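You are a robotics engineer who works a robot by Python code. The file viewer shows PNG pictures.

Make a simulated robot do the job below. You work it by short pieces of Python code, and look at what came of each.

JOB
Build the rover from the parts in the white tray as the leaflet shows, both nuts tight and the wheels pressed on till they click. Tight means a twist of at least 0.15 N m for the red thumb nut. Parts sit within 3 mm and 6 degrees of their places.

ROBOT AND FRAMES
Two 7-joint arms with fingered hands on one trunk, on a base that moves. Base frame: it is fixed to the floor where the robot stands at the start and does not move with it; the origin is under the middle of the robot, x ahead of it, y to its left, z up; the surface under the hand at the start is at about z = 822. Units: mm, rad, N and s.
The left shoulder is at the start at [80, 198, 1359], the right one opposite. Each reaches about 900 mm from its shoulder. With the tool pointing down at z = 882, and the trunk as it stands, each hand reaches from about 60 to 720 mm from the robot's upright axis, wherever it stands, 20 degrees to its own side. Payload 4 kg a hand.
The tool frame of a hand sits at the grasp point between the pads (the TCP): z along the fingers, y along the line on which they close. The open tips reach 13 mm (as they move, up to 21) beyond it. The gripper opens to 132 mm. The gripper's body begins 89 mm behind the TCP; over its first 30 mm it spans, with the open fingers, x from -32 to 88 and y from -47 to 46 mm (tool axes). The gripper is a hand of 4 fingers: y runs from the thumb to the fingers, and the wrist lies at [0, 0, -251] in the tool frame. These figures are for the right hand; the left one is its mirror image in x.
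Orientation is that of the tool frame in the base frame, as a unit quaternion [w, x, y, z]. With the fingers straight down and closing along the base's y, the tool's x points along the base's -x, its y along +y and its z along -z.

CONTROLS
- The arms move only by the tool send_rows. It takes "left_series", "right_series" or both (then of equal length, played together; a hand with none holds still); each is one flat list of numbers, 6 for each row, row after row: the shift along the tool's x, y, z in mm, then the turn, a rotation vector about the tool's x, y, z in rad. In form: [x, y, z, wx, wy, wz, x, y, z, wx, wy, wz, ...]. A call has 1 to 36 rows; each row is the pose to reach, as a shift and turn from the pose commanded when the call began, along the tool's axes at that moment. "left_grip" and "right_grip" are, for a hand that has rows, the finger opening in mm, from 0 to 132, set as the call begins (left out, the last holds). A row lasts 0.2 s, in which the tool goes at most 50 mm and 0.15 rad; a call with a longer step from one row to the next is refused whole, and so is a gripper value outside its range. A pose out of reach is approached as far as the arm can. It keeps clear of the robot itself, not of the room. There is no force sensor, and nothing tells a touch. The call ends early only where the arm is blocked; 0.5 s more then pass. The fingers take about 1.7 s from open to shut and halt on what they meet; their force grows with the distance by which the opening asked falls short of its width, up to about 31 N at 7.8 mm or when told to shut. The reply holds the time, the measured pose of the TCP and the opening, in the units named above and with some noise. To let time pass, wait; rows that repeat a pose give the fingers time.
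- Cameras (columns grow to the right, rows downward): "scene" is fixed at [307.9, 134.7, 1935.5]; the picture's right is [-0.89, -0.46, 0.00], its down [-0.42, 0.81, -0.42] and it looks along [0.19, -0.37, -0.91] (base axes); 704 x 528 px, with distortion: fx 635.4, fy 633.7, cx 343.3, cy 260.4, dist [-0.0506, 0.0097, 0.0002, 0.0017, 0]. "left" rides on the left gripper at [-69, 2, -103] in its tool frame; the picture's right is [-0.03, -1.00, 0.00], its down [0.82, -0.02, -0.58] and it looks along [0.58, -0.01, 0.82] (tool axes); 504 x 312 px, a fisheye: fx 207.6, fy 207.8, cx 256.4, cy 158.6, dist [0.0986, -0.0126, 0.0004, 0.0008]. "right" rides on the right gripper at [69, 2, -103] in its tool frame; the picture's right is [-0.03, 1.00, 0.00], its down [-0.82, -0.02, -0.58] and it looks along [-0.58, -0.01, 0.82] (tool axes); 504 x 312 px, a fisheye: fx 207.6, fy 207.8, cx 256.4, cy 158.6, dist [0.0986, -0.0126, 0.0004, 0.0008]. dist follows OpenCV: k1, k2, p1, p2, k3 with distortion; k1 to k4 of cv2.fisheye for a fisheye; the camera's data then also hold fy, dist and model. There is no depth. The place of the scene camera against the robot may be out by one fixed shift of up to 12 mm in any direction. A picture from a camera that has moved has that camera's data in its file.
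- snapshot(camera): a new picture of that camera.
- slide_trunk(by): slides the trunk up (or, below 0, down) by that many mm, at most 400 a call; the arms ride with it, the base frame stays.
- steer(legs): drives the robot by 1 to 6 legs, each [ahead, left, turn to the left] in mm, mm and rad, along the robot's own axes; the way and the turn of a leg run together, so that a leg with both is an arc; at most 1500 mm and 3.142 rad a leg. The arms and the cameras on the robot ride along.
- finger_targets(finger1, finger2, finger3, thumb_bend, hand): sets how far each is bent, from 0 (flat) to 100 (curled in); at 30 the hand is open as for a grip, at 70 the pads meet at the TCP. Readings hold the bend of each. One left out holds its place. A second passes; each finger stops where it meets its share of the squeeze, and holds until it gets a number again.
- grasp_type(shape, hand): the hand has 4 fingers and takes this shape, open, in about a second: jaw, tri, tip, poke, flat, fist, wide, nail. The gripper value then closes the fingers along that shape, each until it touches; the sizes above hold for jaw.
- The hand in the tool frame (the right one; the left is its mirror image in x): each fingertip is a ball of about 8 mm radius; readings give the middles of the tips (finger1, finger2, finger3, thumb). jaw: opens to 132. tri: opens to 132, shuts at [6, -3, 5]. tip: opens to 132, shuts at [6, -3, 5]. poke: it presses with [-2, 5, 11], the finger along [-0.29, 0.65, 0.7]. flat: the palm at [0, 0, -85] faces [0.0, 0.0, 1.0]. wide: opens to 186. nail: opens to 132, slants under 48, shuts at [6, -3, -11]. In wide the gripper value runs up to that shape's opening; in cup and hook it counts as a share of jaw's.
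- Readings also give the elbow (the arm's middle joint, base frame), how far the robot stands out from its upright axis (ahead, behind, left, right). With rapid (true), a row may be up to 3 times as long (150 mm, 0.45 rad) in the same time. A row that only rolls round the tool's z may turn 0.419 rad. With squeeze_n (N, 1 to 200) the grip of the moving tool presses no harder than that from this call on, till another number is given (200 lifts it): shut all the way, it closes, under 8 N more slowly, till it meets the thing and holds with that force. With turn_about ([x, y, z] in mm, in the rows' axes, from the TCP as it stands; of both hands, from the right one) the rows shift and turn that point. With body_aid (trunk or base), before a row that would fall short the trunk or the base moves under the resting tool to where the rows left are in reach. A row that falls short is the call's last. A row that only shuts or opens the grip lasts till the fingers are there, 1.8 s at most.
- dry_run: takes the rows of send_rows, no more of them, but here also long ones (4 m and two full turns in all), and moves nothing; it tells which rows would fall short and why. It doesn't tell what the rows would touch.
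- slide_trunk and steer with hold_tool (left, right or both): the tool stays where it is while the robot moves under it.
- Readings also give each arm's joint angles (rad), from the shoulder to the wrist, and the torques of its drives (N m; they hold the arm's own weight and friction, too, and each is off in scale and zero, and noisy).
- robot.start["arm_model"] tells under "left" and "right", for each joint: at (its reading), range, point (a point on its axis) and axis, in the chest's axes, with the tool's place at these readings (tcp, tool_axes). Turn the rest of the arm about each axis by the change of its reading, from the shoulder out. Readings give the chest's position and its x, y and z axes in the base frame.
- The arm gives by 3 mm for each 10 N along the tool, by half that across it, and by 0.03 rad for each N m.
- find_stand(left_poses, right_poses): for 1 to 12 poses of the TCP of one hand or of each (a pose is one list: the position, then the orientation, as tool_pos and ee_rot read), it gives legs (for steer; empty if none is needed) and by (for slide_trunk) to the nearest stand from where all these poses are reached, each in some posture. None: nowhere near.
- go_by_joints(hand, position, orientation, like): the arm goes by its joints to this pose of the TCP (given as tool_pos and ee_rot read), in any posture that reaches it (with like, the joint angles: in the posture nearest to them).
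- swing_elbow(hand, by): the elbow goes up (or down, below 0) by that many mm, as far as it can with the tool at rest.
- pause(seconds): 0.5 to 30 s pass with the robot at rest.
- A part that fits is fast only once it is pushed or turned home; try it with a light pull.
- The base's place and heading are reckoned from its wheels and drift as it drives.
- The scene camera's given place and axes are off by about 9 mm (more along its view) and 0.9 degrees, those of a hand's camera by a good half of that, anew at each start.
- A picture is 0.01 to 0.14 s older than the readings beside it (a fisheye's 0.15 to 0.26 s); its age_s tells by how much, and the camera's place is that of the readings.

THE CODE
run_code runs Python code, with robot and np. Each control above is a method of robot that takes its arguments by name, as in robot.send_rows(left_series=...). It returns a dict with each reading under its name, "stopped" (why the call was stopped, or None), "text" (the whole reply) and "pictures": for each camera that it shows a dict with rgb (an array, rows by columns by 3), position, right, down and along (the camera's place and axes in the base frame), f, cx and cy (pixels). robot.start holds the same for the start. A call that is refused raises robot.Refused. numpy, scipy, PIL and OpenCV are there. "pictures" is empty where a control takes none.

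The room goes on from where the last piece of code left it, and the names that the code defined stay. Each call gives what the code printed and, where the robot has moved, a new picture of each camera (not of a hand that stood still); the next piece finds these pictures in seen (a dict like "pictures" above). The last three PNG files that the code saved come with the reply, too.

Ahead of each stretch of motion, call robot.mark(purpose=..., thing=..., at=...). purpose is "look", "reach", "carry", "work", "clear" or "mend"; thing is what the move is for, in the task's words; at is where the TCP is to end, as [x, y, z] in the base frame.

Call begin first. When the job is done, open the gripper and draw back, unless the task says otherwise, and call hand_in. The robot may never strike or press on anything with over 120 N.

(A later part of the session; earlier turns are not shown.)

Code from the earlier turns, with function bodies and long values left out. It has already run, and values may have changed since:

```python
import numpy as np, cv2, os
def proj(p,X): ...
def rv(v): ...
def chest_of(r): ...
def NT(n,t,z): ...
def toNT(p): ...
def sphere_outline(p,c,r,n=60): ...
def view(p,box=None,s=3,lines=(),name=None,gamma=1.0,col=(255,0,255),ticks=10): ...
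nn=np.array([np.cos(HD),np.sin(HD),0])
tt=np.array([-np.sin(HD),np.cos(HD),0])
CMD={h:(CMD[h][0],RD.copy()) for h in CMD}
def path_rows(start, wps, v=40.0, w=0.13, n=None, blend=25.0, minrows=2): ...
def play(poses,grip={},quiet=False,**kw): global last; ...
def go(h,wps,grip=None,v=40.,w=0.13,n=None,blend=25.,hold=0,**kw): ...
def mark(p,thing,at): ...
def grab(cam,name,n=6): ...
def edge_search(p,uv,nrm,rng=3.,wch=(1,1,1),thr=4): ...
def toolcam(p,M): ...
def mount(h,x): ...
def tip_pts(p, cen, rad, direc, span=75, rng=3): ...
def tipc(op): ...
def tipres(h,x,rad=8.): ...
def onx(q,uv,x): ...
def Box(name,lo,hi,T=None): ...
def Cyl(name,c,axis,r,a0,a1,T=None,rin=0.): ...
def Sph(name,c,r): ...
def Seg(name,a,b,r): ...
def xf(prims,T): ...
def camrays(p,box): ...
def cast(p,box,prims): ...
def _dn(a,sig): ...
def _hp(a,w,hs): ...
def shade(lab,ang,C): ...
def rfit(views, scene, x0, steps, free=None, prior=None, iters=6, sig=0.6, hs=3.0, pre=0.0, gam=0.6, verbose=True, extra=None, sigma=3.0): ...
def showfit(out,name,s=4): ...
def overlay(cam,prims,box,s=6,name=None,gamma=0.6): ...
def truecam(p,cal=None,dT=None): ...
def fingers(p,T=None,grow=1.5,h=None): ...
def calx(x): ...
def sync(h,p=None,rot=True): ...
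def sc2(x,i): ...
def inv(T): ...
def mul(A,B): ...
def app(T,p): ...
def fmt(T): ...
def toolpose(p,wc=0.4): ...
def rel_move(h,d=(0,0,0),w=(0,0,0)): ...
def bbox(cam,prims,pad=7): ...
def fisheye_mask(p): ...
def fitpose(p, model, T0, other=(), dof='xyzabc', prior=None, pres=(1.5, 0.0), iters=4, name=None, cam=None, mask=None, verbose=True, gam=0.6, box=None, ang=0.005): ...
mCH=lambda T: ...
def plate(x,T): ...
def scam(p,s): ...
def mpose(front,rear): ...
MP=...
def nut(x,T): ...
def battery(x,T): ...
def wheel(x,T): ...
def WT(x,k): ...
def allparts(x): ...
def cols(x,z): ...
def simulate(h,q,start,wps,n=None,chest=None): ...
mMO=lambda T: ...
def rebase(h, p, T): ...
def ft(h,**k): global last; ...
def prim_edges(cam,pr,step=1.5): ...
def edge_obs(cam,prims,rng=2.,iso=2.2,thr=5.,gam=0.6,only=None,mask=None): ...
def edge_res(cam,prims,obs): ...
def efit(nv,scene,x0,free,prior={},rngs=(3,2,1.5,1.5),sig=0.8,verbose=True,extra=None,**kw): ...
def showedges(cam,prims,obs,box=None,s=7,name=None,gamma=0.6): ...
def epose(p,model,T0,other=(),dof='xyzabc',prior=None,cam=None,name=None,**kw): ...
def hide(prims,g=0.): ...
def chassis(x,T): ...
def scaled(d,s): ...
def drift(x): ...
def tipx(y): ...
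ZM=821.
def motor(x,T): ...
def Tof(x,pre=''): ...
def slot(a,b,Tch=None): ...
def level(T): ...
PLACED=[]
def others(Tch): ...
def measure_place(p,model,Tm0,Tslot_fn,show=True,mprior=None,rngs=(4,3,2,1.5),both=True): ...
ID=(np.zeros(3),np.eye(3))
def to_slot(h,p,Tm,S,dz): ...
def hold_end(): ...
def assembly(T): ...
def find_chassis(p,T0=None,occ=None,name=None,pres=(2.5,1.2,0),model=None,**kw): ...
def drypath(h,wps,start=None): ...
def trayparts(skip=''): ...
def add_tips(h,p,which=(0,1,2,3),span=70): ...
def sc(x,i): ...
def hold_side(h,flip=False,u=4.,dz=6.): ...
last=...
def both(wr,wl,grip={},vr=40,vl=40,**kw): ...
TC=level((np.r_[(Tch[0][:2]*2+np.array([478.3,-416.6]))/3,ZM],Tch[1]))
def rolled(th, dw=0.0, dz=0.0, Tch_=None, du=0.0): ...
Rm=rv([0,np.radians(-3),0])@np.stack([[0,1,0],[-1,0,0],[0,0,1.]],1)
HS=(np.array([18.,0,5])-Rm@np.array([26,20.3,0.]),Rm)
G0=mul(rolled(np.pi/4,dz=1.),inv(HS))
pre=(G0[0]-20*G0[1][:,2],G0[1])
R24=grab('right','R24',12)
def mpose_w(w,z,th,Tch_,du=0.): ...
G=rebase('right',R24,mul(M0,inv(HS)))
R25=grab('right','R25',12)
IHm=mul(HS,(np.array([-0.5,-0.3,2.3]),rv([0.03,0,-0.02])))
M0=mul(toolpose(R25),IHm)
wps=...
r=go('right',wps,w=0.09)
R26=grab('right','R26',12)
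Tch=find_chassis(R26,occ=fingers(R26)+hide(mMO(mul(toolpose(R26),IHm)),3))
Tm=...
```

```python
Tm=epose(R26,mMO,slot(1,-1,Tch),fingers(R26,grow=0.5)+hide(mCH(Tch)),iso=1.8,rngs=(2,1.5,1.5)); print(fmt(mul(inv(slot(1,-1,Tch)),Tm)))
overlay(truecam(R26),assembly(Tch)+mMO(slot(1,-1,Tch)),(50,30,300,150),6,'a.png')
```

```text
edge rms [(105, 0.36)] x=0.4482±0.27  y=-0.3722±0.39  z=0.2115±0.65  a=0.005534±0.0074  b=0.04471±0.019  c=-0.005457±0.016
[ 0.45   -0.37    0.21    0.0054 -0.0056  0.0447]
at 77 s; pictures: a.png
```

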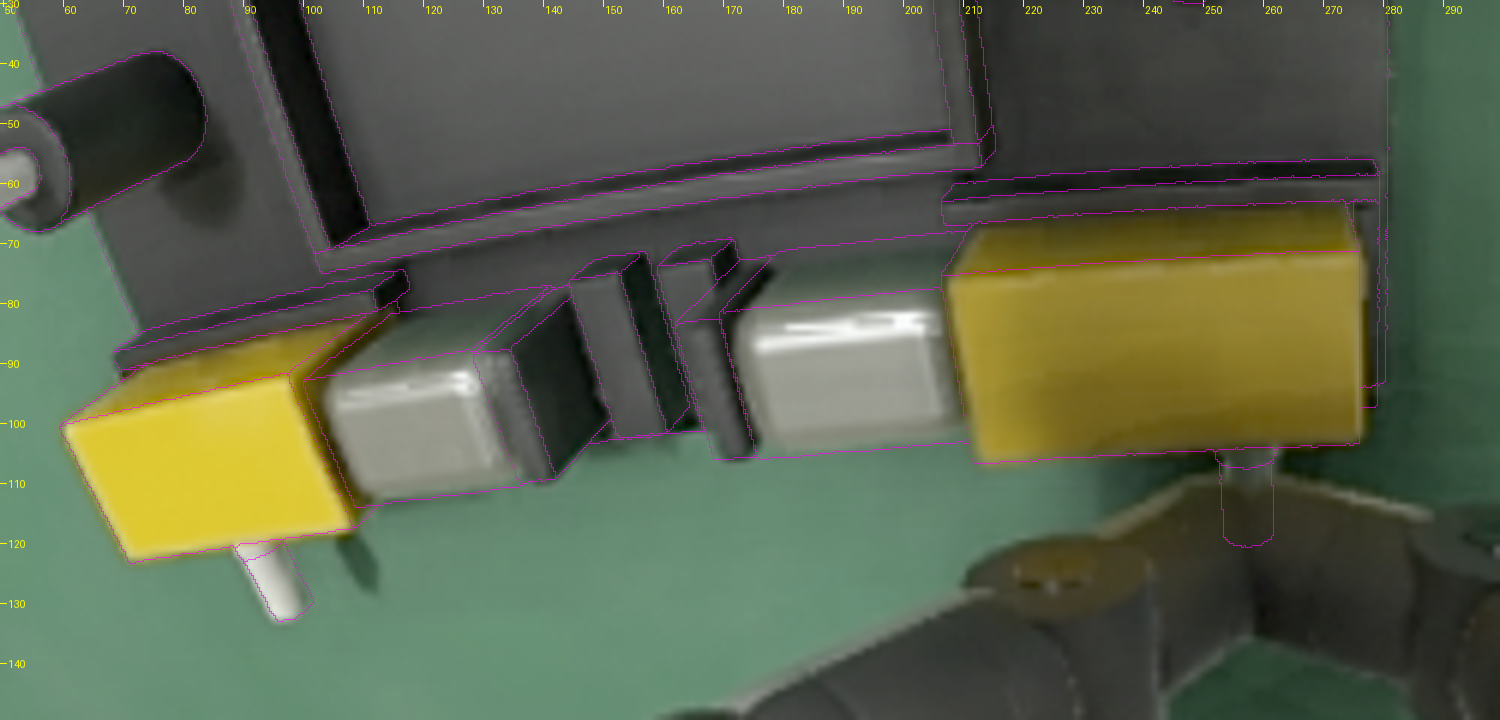

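```python
PLACED.append((mMO,slot(1,-1,ID))); TC=level((np.r_[(Tch[0][:2]+TC[0][:2])/2,ZM],Tch[1]))
L27=grab('left','L27',10)
Tm=epose(L27,mMO,MP['D'],fingers(L27),dof='xyza',prior=dict(z=0.7),iso=1.8,rngs=(4,3,2,1.5),name='a.png'); print(fmt(Tm),fmt(MP['D']))
GL=rebase('left',L27,mul(Tm,inv(hold_end())))
# second pass: motor level, gearbox toward the robot, so that the right hand has less to turn afterwards
CHEST=chest_of(last)
for xm in([0,0,1],-nn,(-nn+[0,0,1])):
    HM=(NT(590,-30,1010),cols(xm,tt)); HR=mul(HM,inv(hold_side('right',True))); PRE=(HR[0]-55*tt,HR[1]); HL=mul(HM,inv(hold_end()))
    P0,Ra=CMD['right']; wr=[(P0+[0,0,60],Ra),PRE]
    qs,wst,mg=simulate('right',last['right_joint angles'],CMD['right'],wr+[HR]); print('R',len(qs),qs[-1].round(2),round(wst,1))
    Gp=mul(slot(-1,1),inv(hold_side('right',True)))
    qs,wst,mg=simulate('right',qs[-1],HR,[(Gp[0]+[0,0,70],Gp[1]),Gp]); print(' place',len(qs),qs[-1].round(2),round(wst,1),mg.round(2))
    qs,wst,mg=simulate('left',last['left_joint angles'],CMD['left'],[GL,(GL[0]+[0,0,70],GL[1]),HL]); print(' L',len(qs),qs[-1].round(2),round(wst,1),mg.round(2))
```

```text
edge rms [(173, 0.34)] x=3.325±0.1  y=0.9888±0.15  z=-0.8936±0.43  a=0.01314±0.0052
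[500.67   -68.95   834.61    -2.0861   0.       0.    ] [501.49   -65.58   835.5     -2.0993   0.       0.    ]
R 23 [ 0.17 -0.51  1.26  0.52  2.27 -2.16  0.44] 0.0
 place 29 [ 0.08 -0.61  0.9   1.46  0.76 -2.18 -2.45] 58.0 [1.68 0.44 0.04 0.   0.34 0.   0.55]
 L 19 [ 0.2  -0.27  0.66  1.15  2.34 -2.2  -0.84] 0.0 [1.6  0.6  0.75 0.56 0.53 0.11 2.16]
R 18 [ 0.16 -0.2   0.49  1.27  2.32 -2.16 -0.83] 0.0
 place 21 [ 0.08 -0.55  0.8   1.53  0.79 -2.23 -2.43] 0.0 [1.65 0.49 0.11 0.38 0.4  0.05 0.58]
 L 22 [ 0.21 -0.12  0.16  1.62  2.38 -2.22 -2.26] 0.0 [1.58 0.66 0.62 0.31 0.48 0.11 0.75]
R 20 [ 0.17 -0.37  0.87  0.92  2.3  -2.17 -0.18] 0.0
 place 25 [ 0.08 -0.59  0.86  1.49  0.78 -2.2  -2.44] 4.9 [1.67 0.46 0.05 0.   0.36 0.   0.56]
 L 19 [ 0.2  -0.15  0.33  1.46  2.36 -2.2  -1.51] 0.0 [1.6  0.65 0.74 0.54 0.5  0.1  1.49]
at 77 s; pictures: a.png
```

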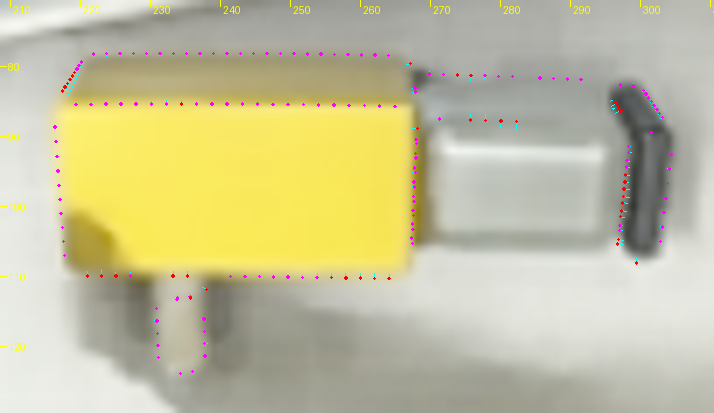

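```python
HM=(NT(590,-30,1010),cols(-nn,tt)); HR=mul(HM,inv(hold_side('right',True,u=5,dz=6))); PRE=(HR[0]-50*tt,HR[1])
P0,Ra=CMD['right']; wr=[(P0+[0,0,60],Ra),PRE]; drypath('right',wr)
mark('reach','motor',GL[0])
a=path_rows(CMD['right'],wr); b=path_rows(CMD['left'],[(GL[0]+[0,0,25],GL[1]),GL],v=14)
b=[CMD['left']]*(len(a)-len(b))+b
r=play({'right':a,'left':b},{'right':30})
r=play({'left':[GL]*3},{'left':57}); print(r['left_fingertips'])
L28=grab('left','L28',10)
Tm=epose(L28,mMO,mul(toolpose(L28),hold_end()),fingers(L28,grow=0),iso=1.8,name='a.png',rngs=(4,3,2,1.5),prior=dict(b=0.05,c=0.05)); IL=mul(inv(toolpose(L28)),Tm); print(fmt(IL),fmt(hold_end()))
```

```text
16 every row is in reach
right NT [ 602.8  -91.5 1010.1] err [-0.2 -0.5  0.1] rot [-0.     0.    -0.003] open 30.2 q [ 0.3  -0.13  0.38  1.34  2.48 -2.4  -0.65]
left NT [510.3  91.7 844.3] err [-1.3 -1.1  1.3] rot [ 0.005 -0.    -0.001] open 80.5 q [-0.27 -0.37  0.26  1.99  0.92 -2.42 -0.55]
t 80.2 stopped None chest z 1363.6
left NT [510.4  91.6 844.8] err [-1.2 -1.1  1.8] rot [ 0.003  0.    -0.003] open 54.9 q [-0.27 -0.37  0.26  1.99  0.92 -2.42 -0.55]
t 81.7 stopped None chest z 1363.6
[[-18.5, 38.1, 4.6], [17.4, 28.9, 3.7], [17.8, -28.7, 4.4], [-17.6, -38.2, 5.1]]
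edge rms [(166, 0.32)] x=0.6317±0.083  y=1.694±0.15  z=-1.861±0.32  a=0.002663±0.0042  b=0.02222±0.0073  c=0.01465±0.009
[-16.31    -4.47     9.86     1.568   -0.0146  -3.1193] [-18.      -5.1      8.       1.5708   0.       3.1416]
at 82 s; pictures: scene, right, left, a.png
```

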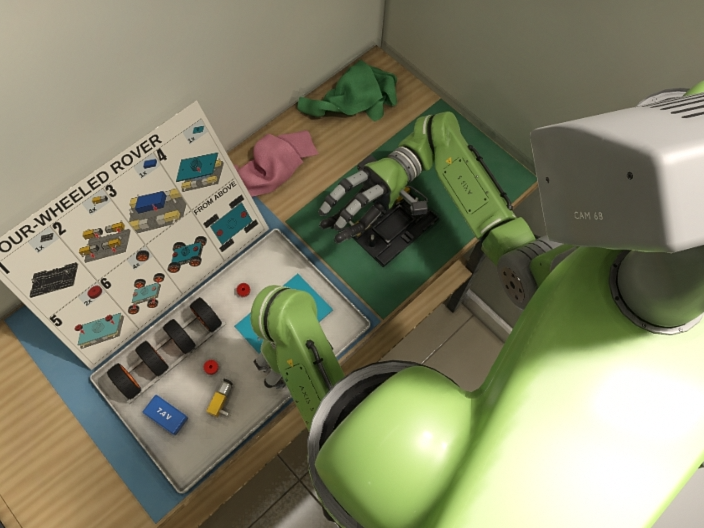

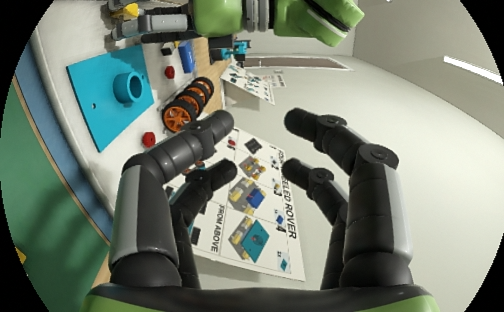

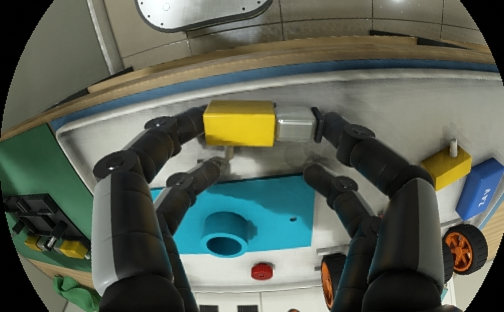

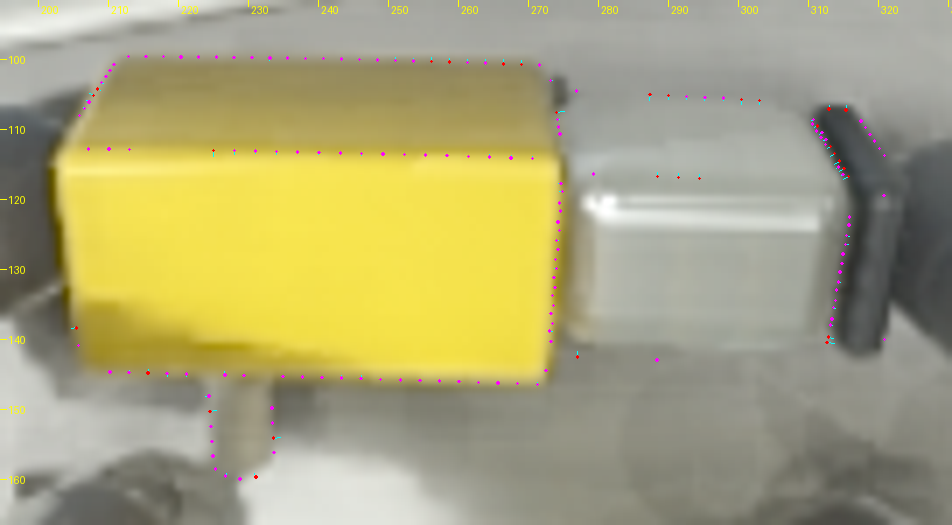

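```python
IL=(IL[0],hold_end()[1]); HL=mul(HM,inv(IL)); P0,Ra=CMD['left']
mark('carry','motor',HL[0])
wl=[(P0+[0,0,70],Ra),(HL[0]+40*tt,HL[1]),HL]; drypath('left',wl)
r=go('left',wl); print(r['left_fingertips'])
L29=grab('left','L29',8); R29=grab('right','R29',10)
Tl=epose(L29,mMO,mul(toolpose(L29),IL),fingers(L29,grow=0),iso=1.8,rngs=(3,2,1.5),prior=dict(b=0.02,c=0.02)); print('left says',fmt(mul(inv(HM),Tl)),fmt(mul(inv(toolpose(L29)),Tl)))
occ=fingers(R29,grow=0)+fingers(L29,grow=0)
Tr=epose(R29,mMO,Tl,occ,iso=1.8,rngs=(5,4,3,2,1.5),prior=dict(a=0.01,b=0.01,c=0.01,z=1.),name='a.png'); print('right says',fmt(mul(inv(HM),Tr)))
```

```text
21 every row is in reach
left NT [ 585.6  -23.1 1026.9] err [ 0.  -3.   0.6] rot [ 0.004  0.001 -0.004] open 56.8 q [ 0.22 -0.13  0.18  1.62  2.38 -2.23 -2.25]
t 86.3 stopped None chest z 1367.0
[[-17.8, 39.7, 5.6], [17.8, 33.0, 5.1], [18.1, -32.8, 4.4], [-17.6, -37.7, 5.9]]
edge rms [(151, 0.47)] x=0.05604±0.1  y=-0.4223±0.16  z=-1.902±0.4  a=-0.001289±0.0049  b=-0.009142±0.01  c=0.01298±0.0094
left says [ 0.16   -0.24   -4.69    0.0028  0.0093 -0.013 ] [-16.73    -4.41    11.76     1.5721  -0.013    3.1324]
edge rms [(95, 0.52)] x=2.612±0.23  y=-0.9765±0.17  z=1.533±0.83  a=-0.001558±0.0055  b=-0.0006493±0.0094  c=-0.001773±0.0094
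right says [ 2.79   -1.19   -3.17    0.0013  0.0075 -0.0137]
at 86 s; pictures: scene, left, a.png
```

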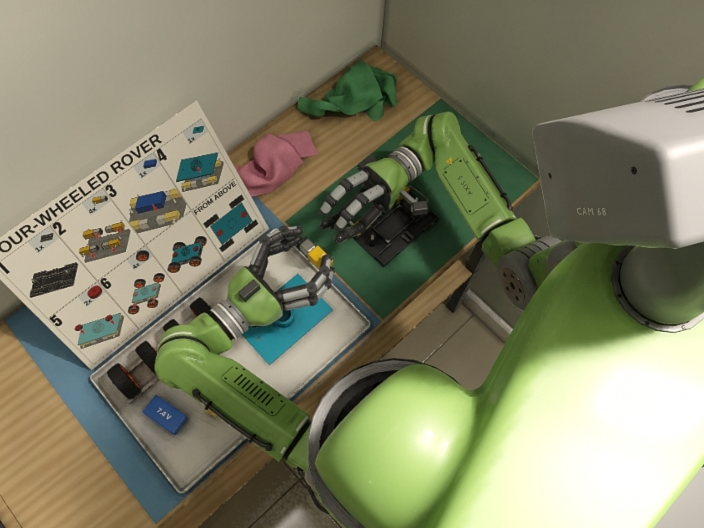

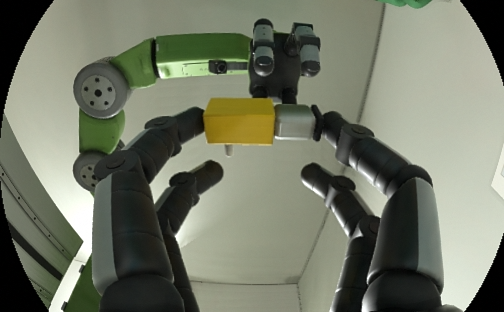

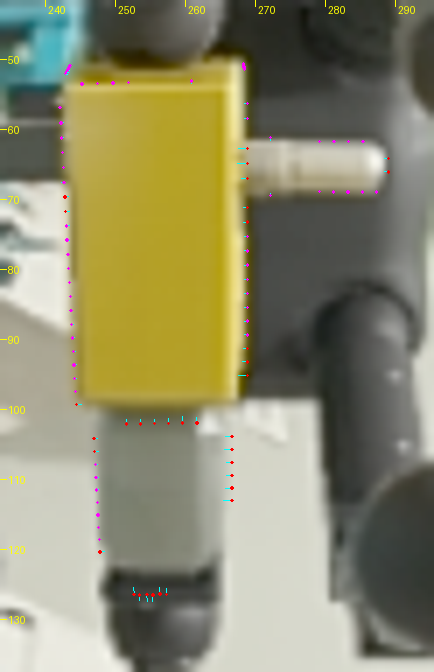

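```python
T0=mul(HM,(np.array([2.,-1,1.5]),np.eye(3)))
Tr=fitpose(R29,mMO,T0,occ,pres=(1.5,0),prior=dict(a=0.01,b=0.005,c=0.005)); print(fmt(mul(inv(HM),Tr)))
Tr=epose(R29,mMO,Tr,occ,iso=1.8,rngs=(2,1.5),prior=dict(a=0.01,b=0.01,c=0.01),name='a.png'); print('right says',fmt(mul(inv(HM),Tr)))
print(fmt(mul(inv(R29['cmd']['right']),toolpose(R29))),fmt(mul(inv(L29['cmd']['left']),toolpose(L29))))
```

```text
rms [21.0] laststep 1.57 x=-1.037±0.045  y=-0.1838±0.059  z=6.023±0.15  a=0.02233±0.0015  b=-0.0192±0.0026  c=-0.01374±0.0027
[ 0.96   -1.18    7.52    0.0225 -0.0135 -0.0194]
edge rms [(93, 0.54)] x=0.495±0.39  y=-0.3753±0.18  z=-2.111±1  a=-0.007898±0.0062  b=-0.0004642±0.0099  c=0.001041±0.0096
right says [ 1.5    -1.59    5.43    0.0145 -0.0126 -0.0197]
[ 0.3    -0.13   -0.07   -0.0006 -0.0027  0.0003] [ 0.25   -0.01    2.83   -0.0042 -0.0039 -0.0037]
at 86 s; pictures: a.png
```

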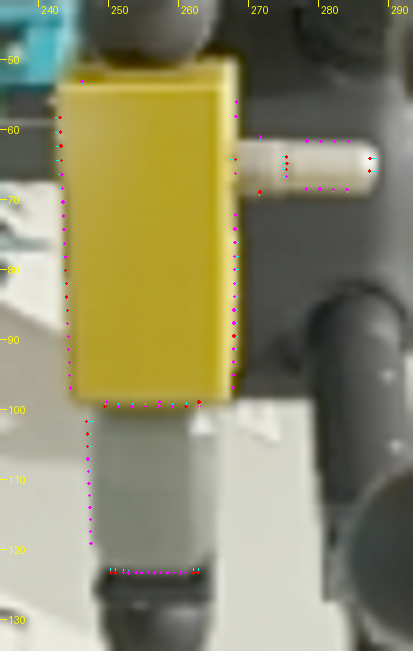

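```python
HSR=hold_side('right',True,u=5,dz=6)
Tr=mul(HM,(np.array([2.2,-1.3,0.3]),rv([-0.005,0,0.005])))
G=rebase('right',R29,mul(Tr,inv(HSR))); mark('reach','motor',G[0])
r=go('right',[(G[0]-25*tt,G[1]),G],v=20)
R30=grab('right','R30',10); L30=grab('left','L30',8); occ=fingers(R30,grow=0)+fingers(L30,grow=0)
Tr=epose(R30,mMO,mul(toolpose(R30),HSR),occ,iso=1.8,rngs=(3,2,1.5),prior=dict(b=0.02,c=0.01),name='a.png'); print(fmt(mul(inv(toolpose(R30)),Tr)),fmt(HSR))
cl=truecam(L30); Tl=mul(toolpose(L30),IL); ih=mul(inv(toolpose(R30)),Tr)
view(cl,(190,40,380,190),7,[sphere_outline(cl,app(mul(Tl,inv(ih)),[18*np.sign(t[0]),t[1],t[2]]),8.1) for t in R30['r']['right_fingertips']],name='b.png',gamma=0.8)
```

```text
right NT [ 601.5  -41.5 1008.9] err [ 0.4 -0.9  0.2] rot [0.002 0.004 0.   ] open 30.2 q [ 0.17 -0.1   0.24  1.45  2.34 -2.17 -0.78]
t 87.8 stopped None chest z 1368.0
edge rms [(112, 0.3)] x=-0.5095±0.21  y=-0.6787±0.2  z=0.9905±0.39  a=0.006213±0.0061  b=-0.01786±0.013  c=-0.001859±0.0073
[12.49   -0.68   11.99    0.0062 -0.0018 -0.0179] [13.  0. 11.  0.  0.  0.]
at 88 s; pictures: scene, right, left, a.png, b.png
```

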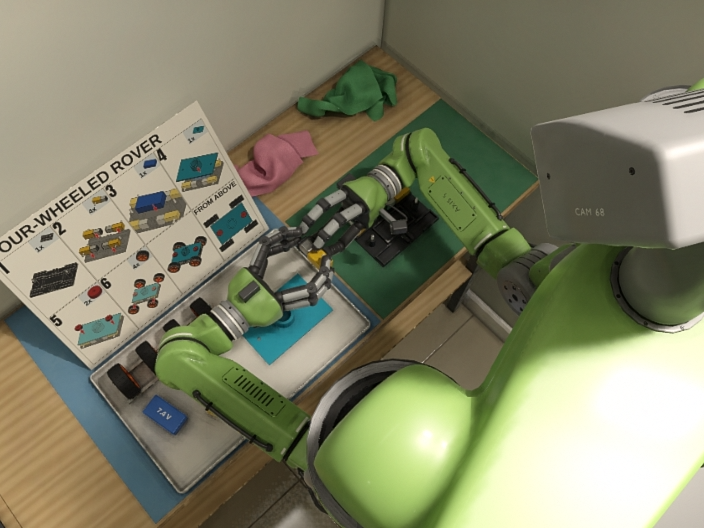

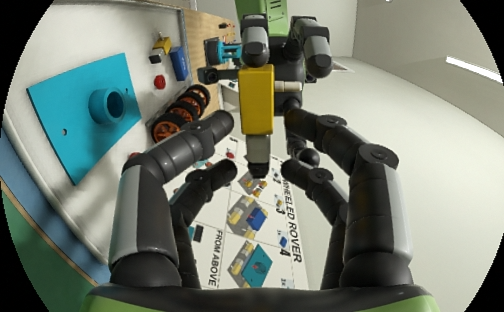

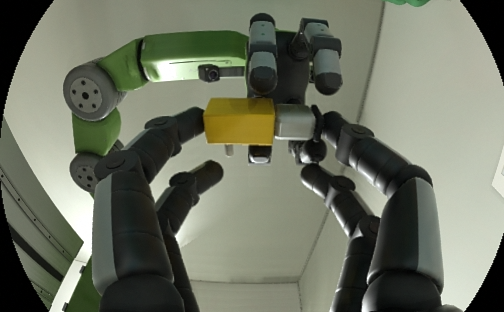

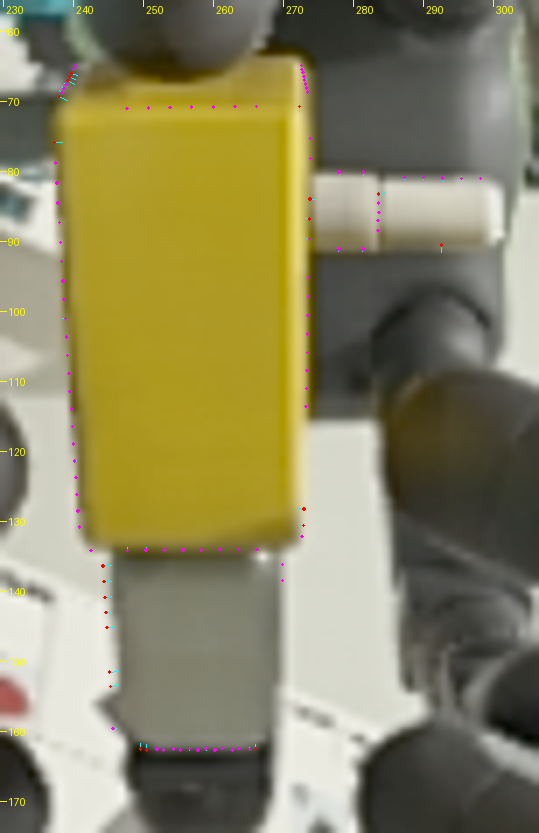

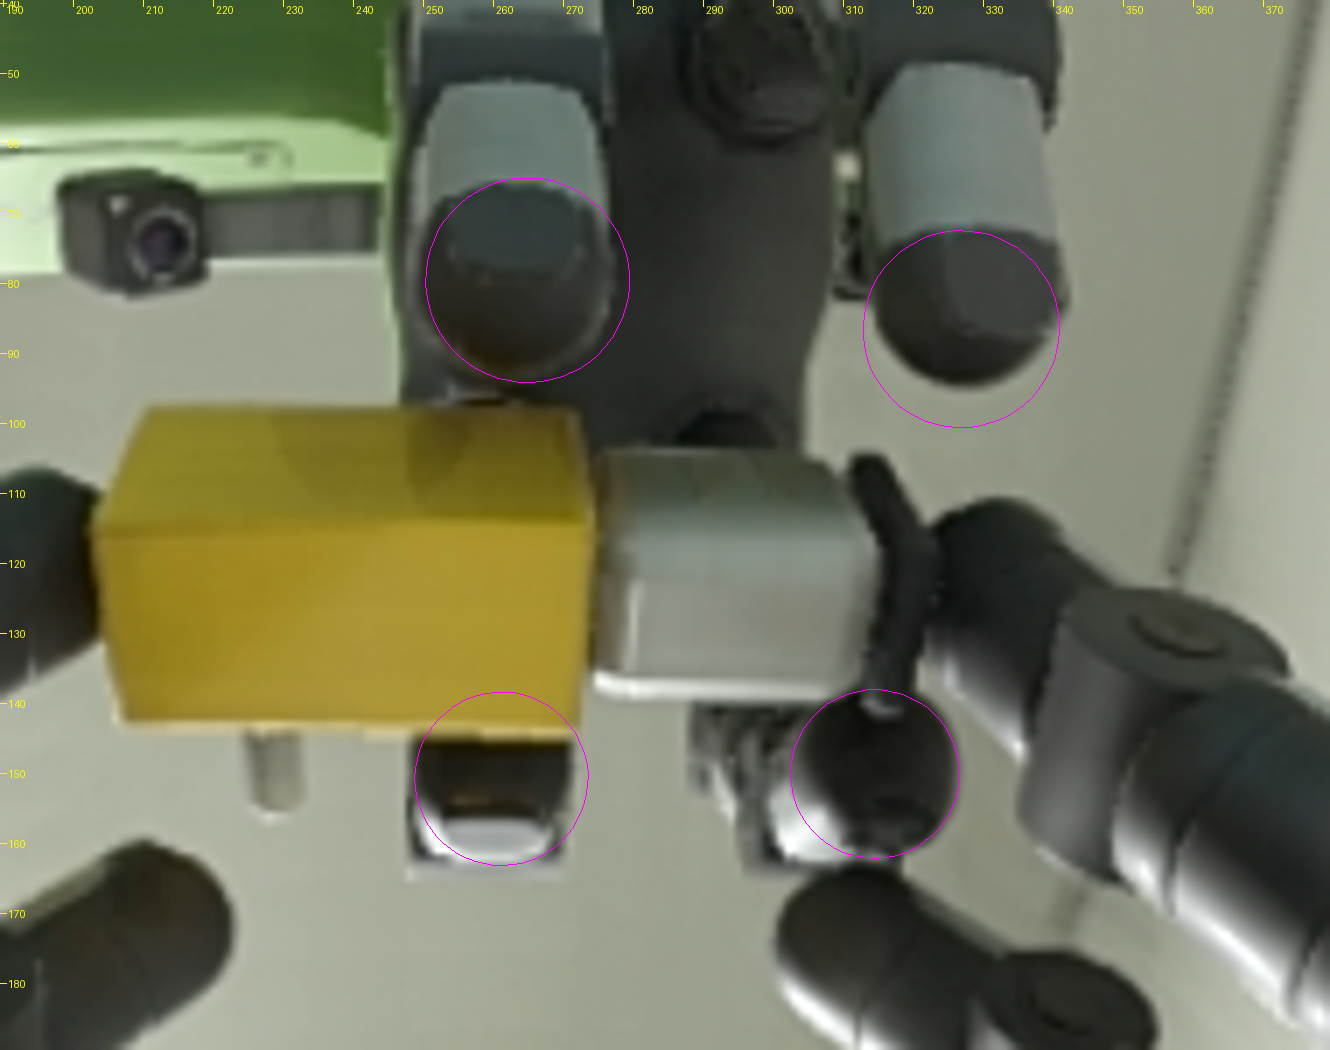

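```python
T1=rel_move('right',(-0.3,-0.7,0.7))
r=play({'right':[T1]*4},{'right':13},squeeze_n=16); print(r['right_fingertips'],r['right_bend'])
r=ft('right',finger2=60,finger3=60)
R31=grab('right','R31',10); view(R31,(170,20,350,200),6,name='a.png',gamma=0.8)
```

```text
right NT [ 602.7  -41.3 1008.4] err [ 1.3 -1.4  0.4] rot [0.001 0.001 0.   ] open 15.3 q [ 0.16 -0.1   0.24  1.45  2.34 -2.17 -0.79]
t 89.1 stopped None chest z 1368.0
[[18.1, 14.5, 5.4], [-17.3, 8.0, 1.9], [-17.5, -9.2, 1.1], [18.4, -15.3, 5.2]] [66.0, 71.0, 71.0, 65.0]
tips [[18.1, 14.5, 5.4], [-16.5, 20.7, 1.0], [-18.5, -19.7, 0.8], [18.4, -15.3, 5.2]] bend [66.0, 64.0, 64.0, 65.0] t 90.0 None
at 90 s; pictures: scene, right, left, a.png
```

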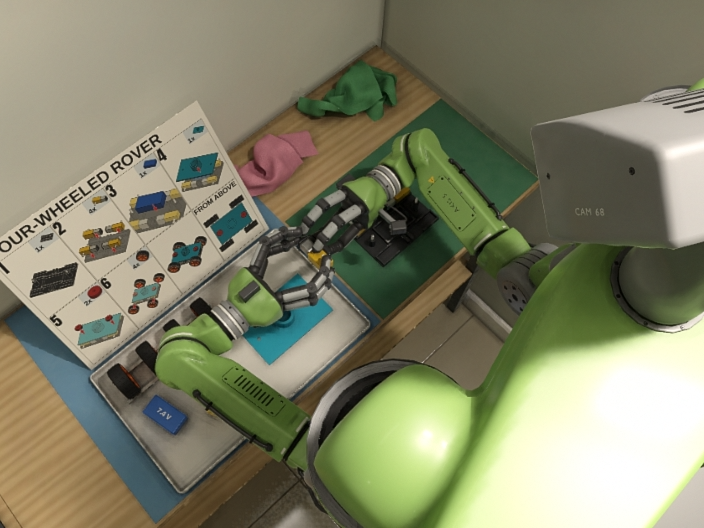

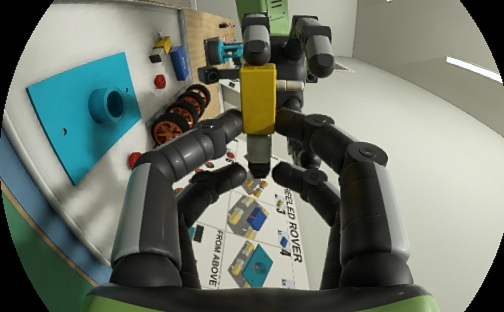

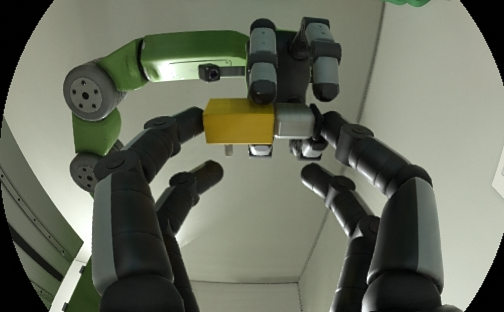

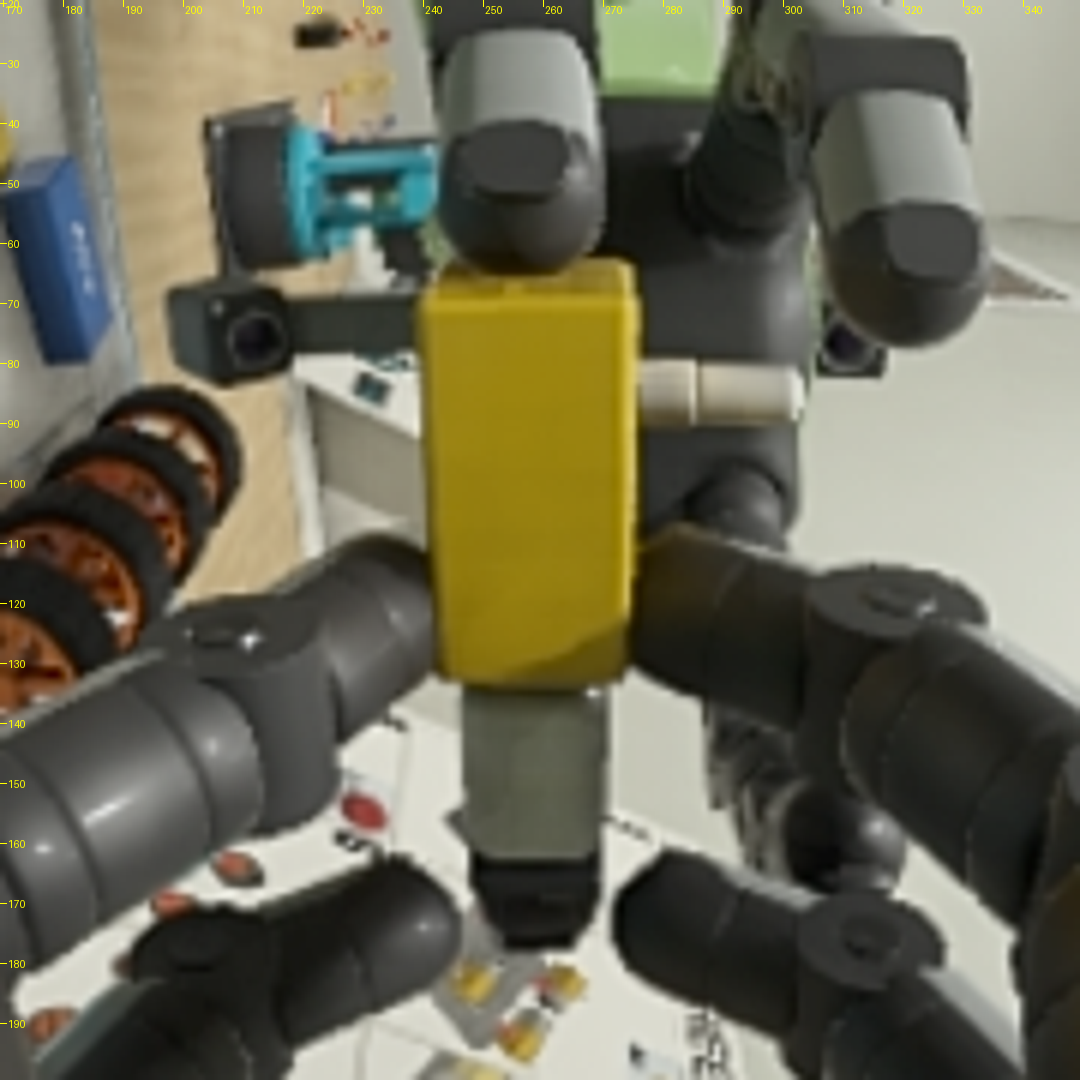

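```python
Tr=epose(R31,mMO,mul(toolpose(R31),HSR),fingers(R31,grow=0)+fingers(dict(L30,r=R31['r']),grow=0),iso=1.8,rngs=(3,2,1.5),prior=dict(b=0.02,c=0.01)); IH=mul(inv(toolpose(R31)),Tr); print(fmt(IH))
S=slot(-1,1); G=mul(S,inv((IH[0],np.eye(3)))); HSL=hold_side('left',False,u=5,dz=6); GB=mul(MP['B'],inv(HSL)); hovB=(GB[0]+[0,0,45],GB[1])
PR,RR=CMD['right']; PLf,RL=CMD['left']
wr=[(PR-25*tt,RR),(np.r_[G[0][:2],905],G[1]),(G[0]+[0,0,13],G[1])]; wl=[(PLf+55*tt,RL),hovB]
drypath('right',wr); drypath('left',wl+[GB])
mark('carry','motor',G[0])
r=play({'left':[CMD['left']]*2},{'left':80},quiet=True); print(r['right_fingertips'],r['left_fingertips'])
a=path_rows(CMD['right'],wr); b=path_rows(CMD['left'],wl); N=max(len(a),len(b)); a=path_rows(CMD['right'],wr,n=N); b=path_rows(CMD['left'],wl,n=N)
r=play({'right':a,'left':b}); print(r['right_fingertips'])
R32=grab('right','R32',12)
Tm,Tch=measure_place(R32,mMO,mul(toolpose(R32),IH),slot(-1,1,ID)); print(fmt(mul(inv(toolpose(R32)),Tm)))
```

```text
edge rms [(110, 0.32)] x=0.1933±0.2  y=0.2477±0.18  z=-0.1857±0.38  a=0.009382±0.0051  b=-0.01928±0.012  c=-0.0002985±0.008
[13.19    0.25   10.81    0.0094 -0.0002 -0.0193]
20 every row is in reach
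18 every row is in reach
[[18.1, 14.5, 5.4], [-18.1, 21.6, 2.1], [-18.3, -20.8, 1.2], [18.4, -15.3, 5.2]] [[-17.8, 47.4, 5.6], [17.9, 47.1, 6.0], [18.3, -47.2, 5.3], [-19.0, -48.3, 5.7]]
right NT [ 549.1 -260.   860.7] err [-0.9 -0.2  0.9] rot [ 0.004 -0.002  0.006] open 14.7 q [ 0.09 -0.62  0.92  1.51  0.83 -2.27 -2.4 ]
left NT [565.6 209.  892.3] err [-0.6 -1.5  0.8] rot [-0.003 -0.003 -0.002] open 79.6 q [ 0.16 -0.21  0.32  1.94  1.26 -2.82 -1.56]
t 96.1 stopped None chest z 1362.0
[[18.1, 14.5, 5.4], [-18.1, 21.6, 2.1], [-18.0, -21.3, 2.3], [18.4, -15.3, 5.2]]
edge chassis [ 476.53   -419.5     822.11      1.2203    0.0018    0.0004] part in slot [ -2.04     0.78   -11.99    -0.0005  -0.0269  -0.0623]
render chassis [ 476.66   -419.21    821.87      1.2216    0.0007   -0.0001] part in slot [ -1.8      0.83   -12.29     0.0008  -0.0258  -0.0629]
[13.09    0.6    10.99    0.0061 -0.022  -0.0628]
at 96 s; pictures: scene, right, left, a.png
```

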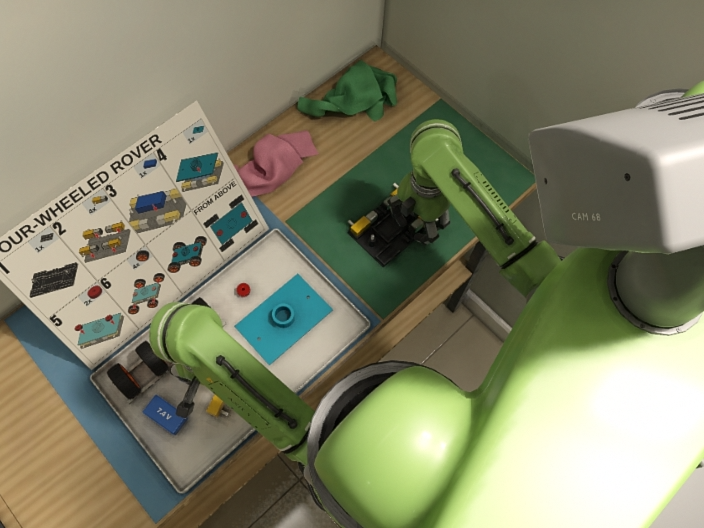

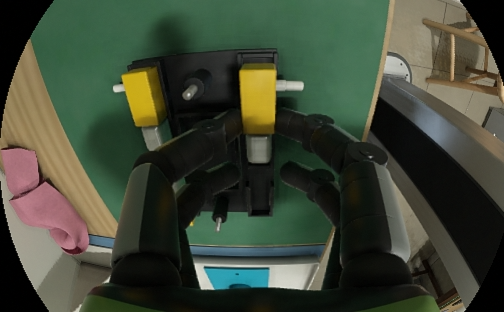

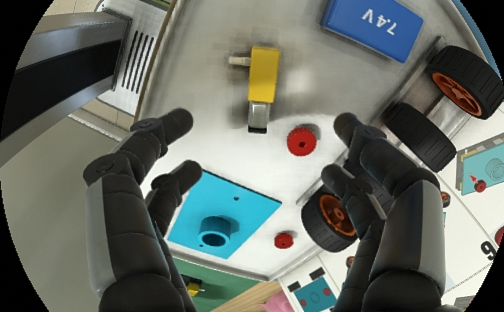

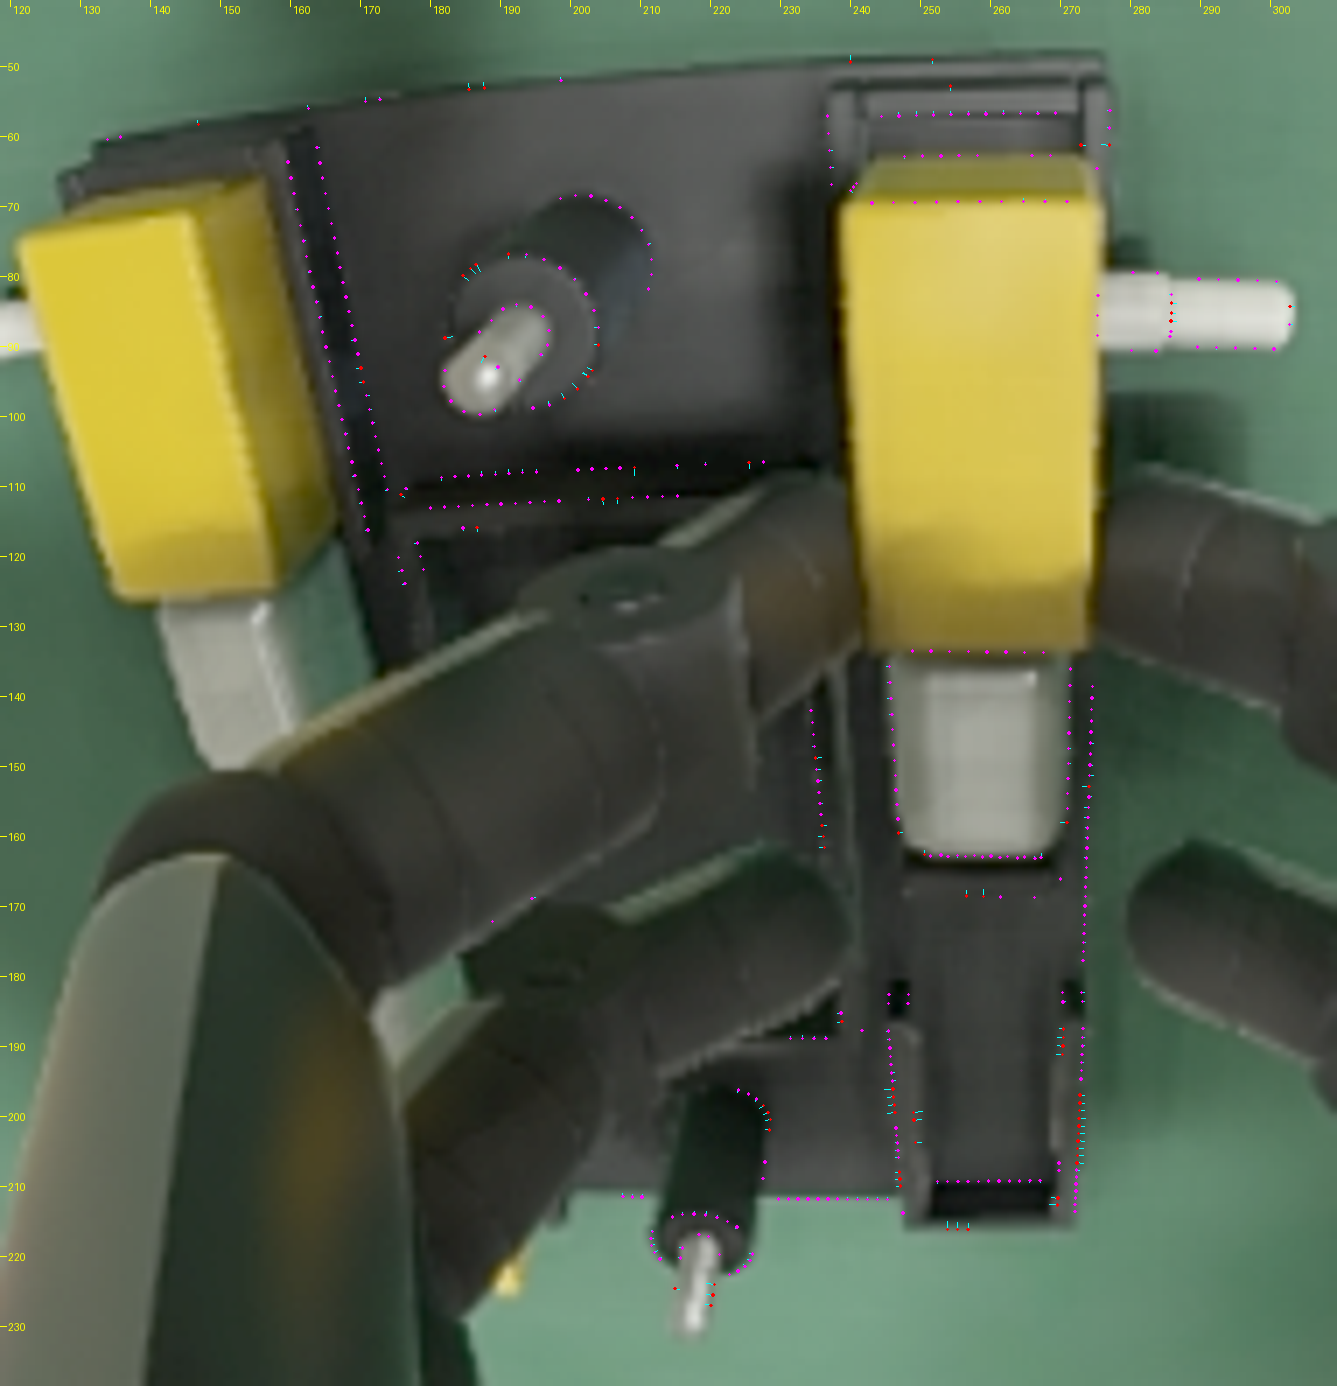

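```python
cam=truecam(R32)
print(proj(cam,app(Tm,[[37,-9.4,11],[37,9.4,11],[37,-9.4,-11],[37,9.4,-11]])).round(1))
Tm2=mul(Tm,(np.zeros(3),rv([0.02,0.008,0])))
S=slot(-1,1,Tch); G1,IH=to_slot('right',R32,Tm2,S,9.3)
r=go('right',G1,n=2,hold=1)
R33=grab('right','R33',12)
Tm,Tch=measure_place(R33,mMO,mul(toolpose(R33),IH),slot(-1,1,ID),mprior=dict(b=0.02,c=0.015)); print(fmt(mul(inv(toolpose(R33)),Tm)))
```

```text
[[243.9  62.9]
 [275.1  62.7]
 [238.5  69.6]
 [275.5  69.3]]
right NT [ 549.4 -261.4  856.3] err [-0.9  0.1 -0.4] rot [-0.002  0.005  0.004] open 14.7 q [ 0.07 -0.63  0.88  1.56  0.76 -2.2  -2.44]
t 96.9 stopped None chest z 1362.0
edge chassis [ 477.49   -419.81    820.87      1.2173    0.0027    0.0006] part in slot [-0.1     0.66   -9.73   -0.0019  0.0007 -0.0139]
render chassis [ 477.57   -419.56    820.69      1.22      0.0019    0.0005] part in slot [ 0.04    0.73   -9.94    0.0008  0.0015 -0.0139]
[13.15    0.53   10.91    0.0058 -0.0181 -0.0534]
at 97 s; pictures: scene, a.png
```

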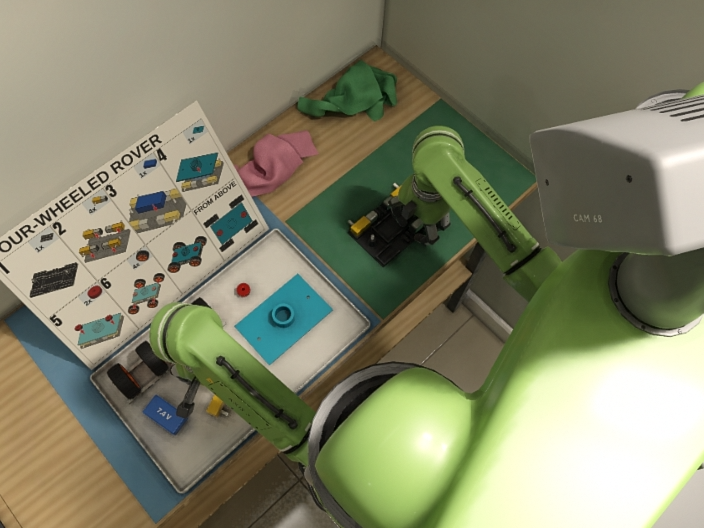

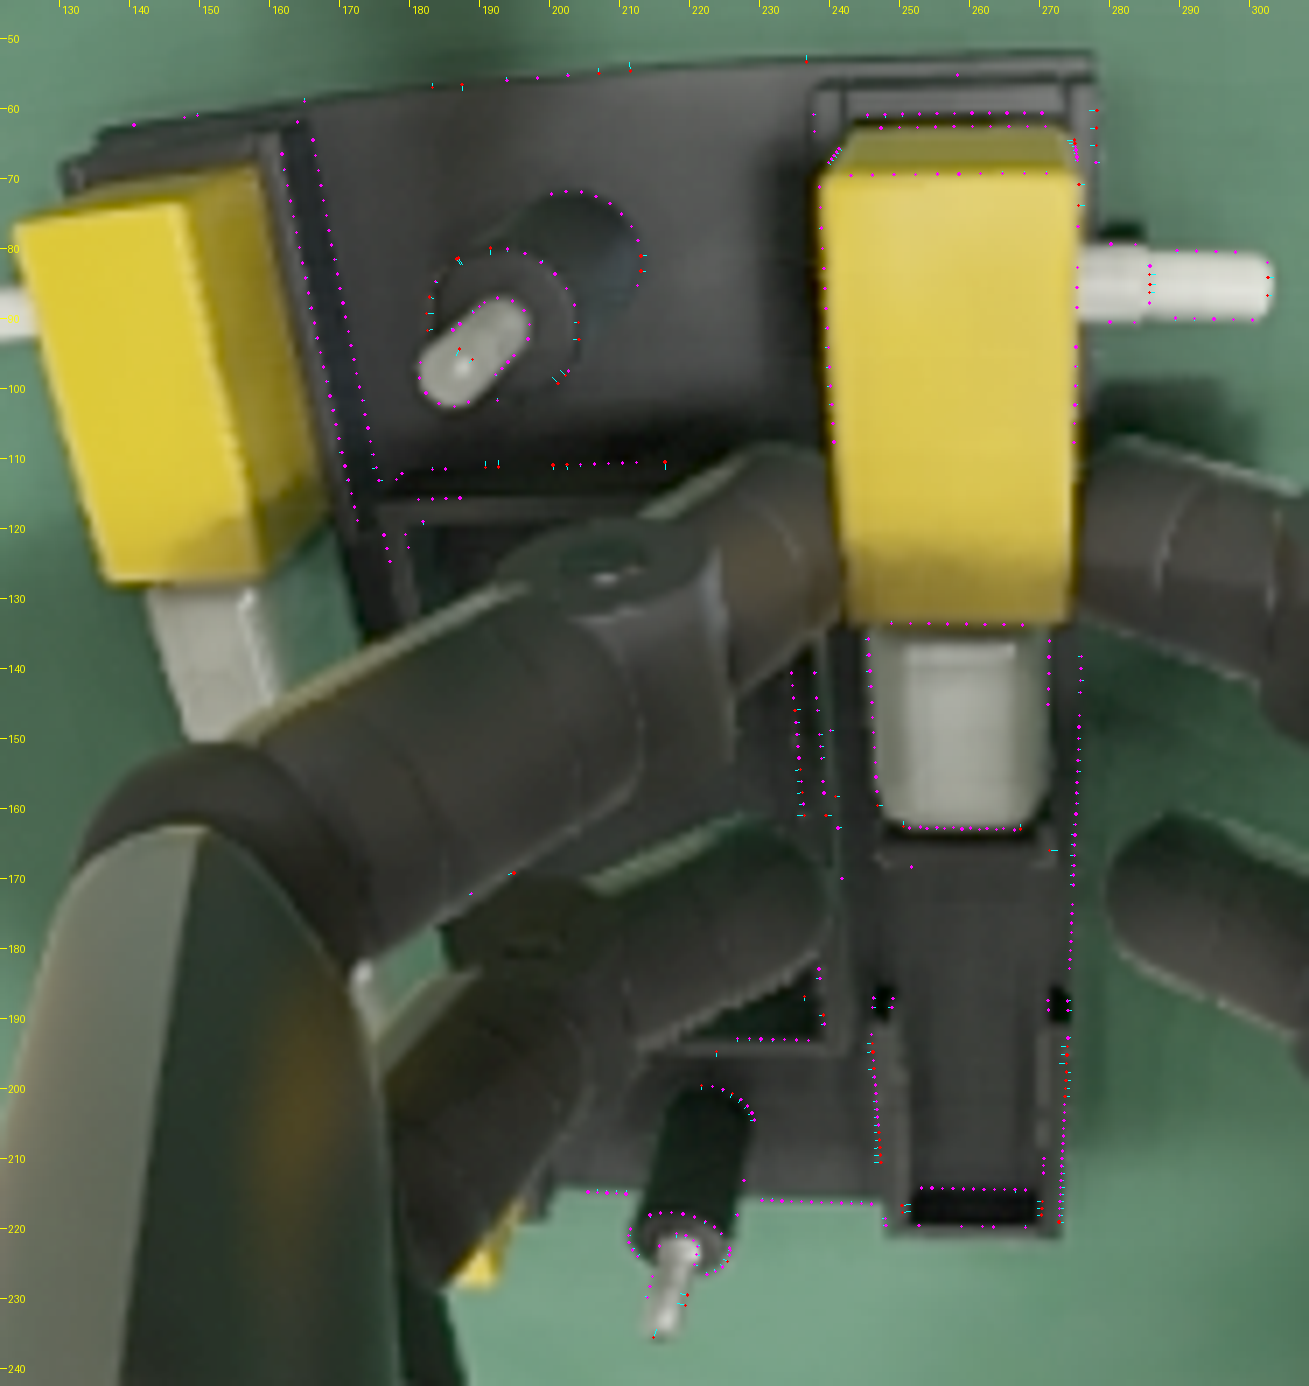

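```python
Tm2=mul(Tm,(np.zeros(3),rv([0.012,0,0])))
S=slot(-1,1,Tch); G1,IH=to_slot('right',R33,Tm2,S,8.5); G2,_=to_slot('right',R33,Tm2,S,-0.4)
r=play({'right':[G1]+[(G1[0]+(G2[0]-G1[0])*f,G2[1]) for f in(0.2,0.5,0.8,1)]}); print(r['right_fingertips'])
R34=grab('right','R34',12)
Tm,Tch=measure_place(R34,mMO,mul(toolpose(R34),IH),slot(-1,1,ID),mprior=dict(b=0.05,c=0.05)); print(fmt(mul(inv(toolpose(R34)),Tm)))
```

```text
right NT [ 550.9 -261.6  847.1] err [-0.2  0.   0.6] rot [0.002 0.001 0.004] open 14.8 q [ 0.08 -0.62  0.85  1.55  0.74 -2.15 -2.47]
t 98.3 stopped None chest z 1361.9
[[18.4, 16.3, 5.5], [-18.1, 21.6, 2.1], [-18.0, -21.3, 2.3], [18.4, -13.9, 5.1]]
edge chassis [ 478.21   -420.49    820.87      1.2157   -0.0012   -0.0007] part in slot [-0.2     0.77   -0.33    0.      0.01    0.0537]
render chassis [ 478.36   -420.26    820.52      1.2179   -0.0031    0.0001] part in slot [-0.05    0.92   -0.72    0.0023  0.012   0.0544]
[13.37    0.78   10.47    0.0093 -0.0073  0.0116]
at 98 s; pictures: scene, right, a.png
```

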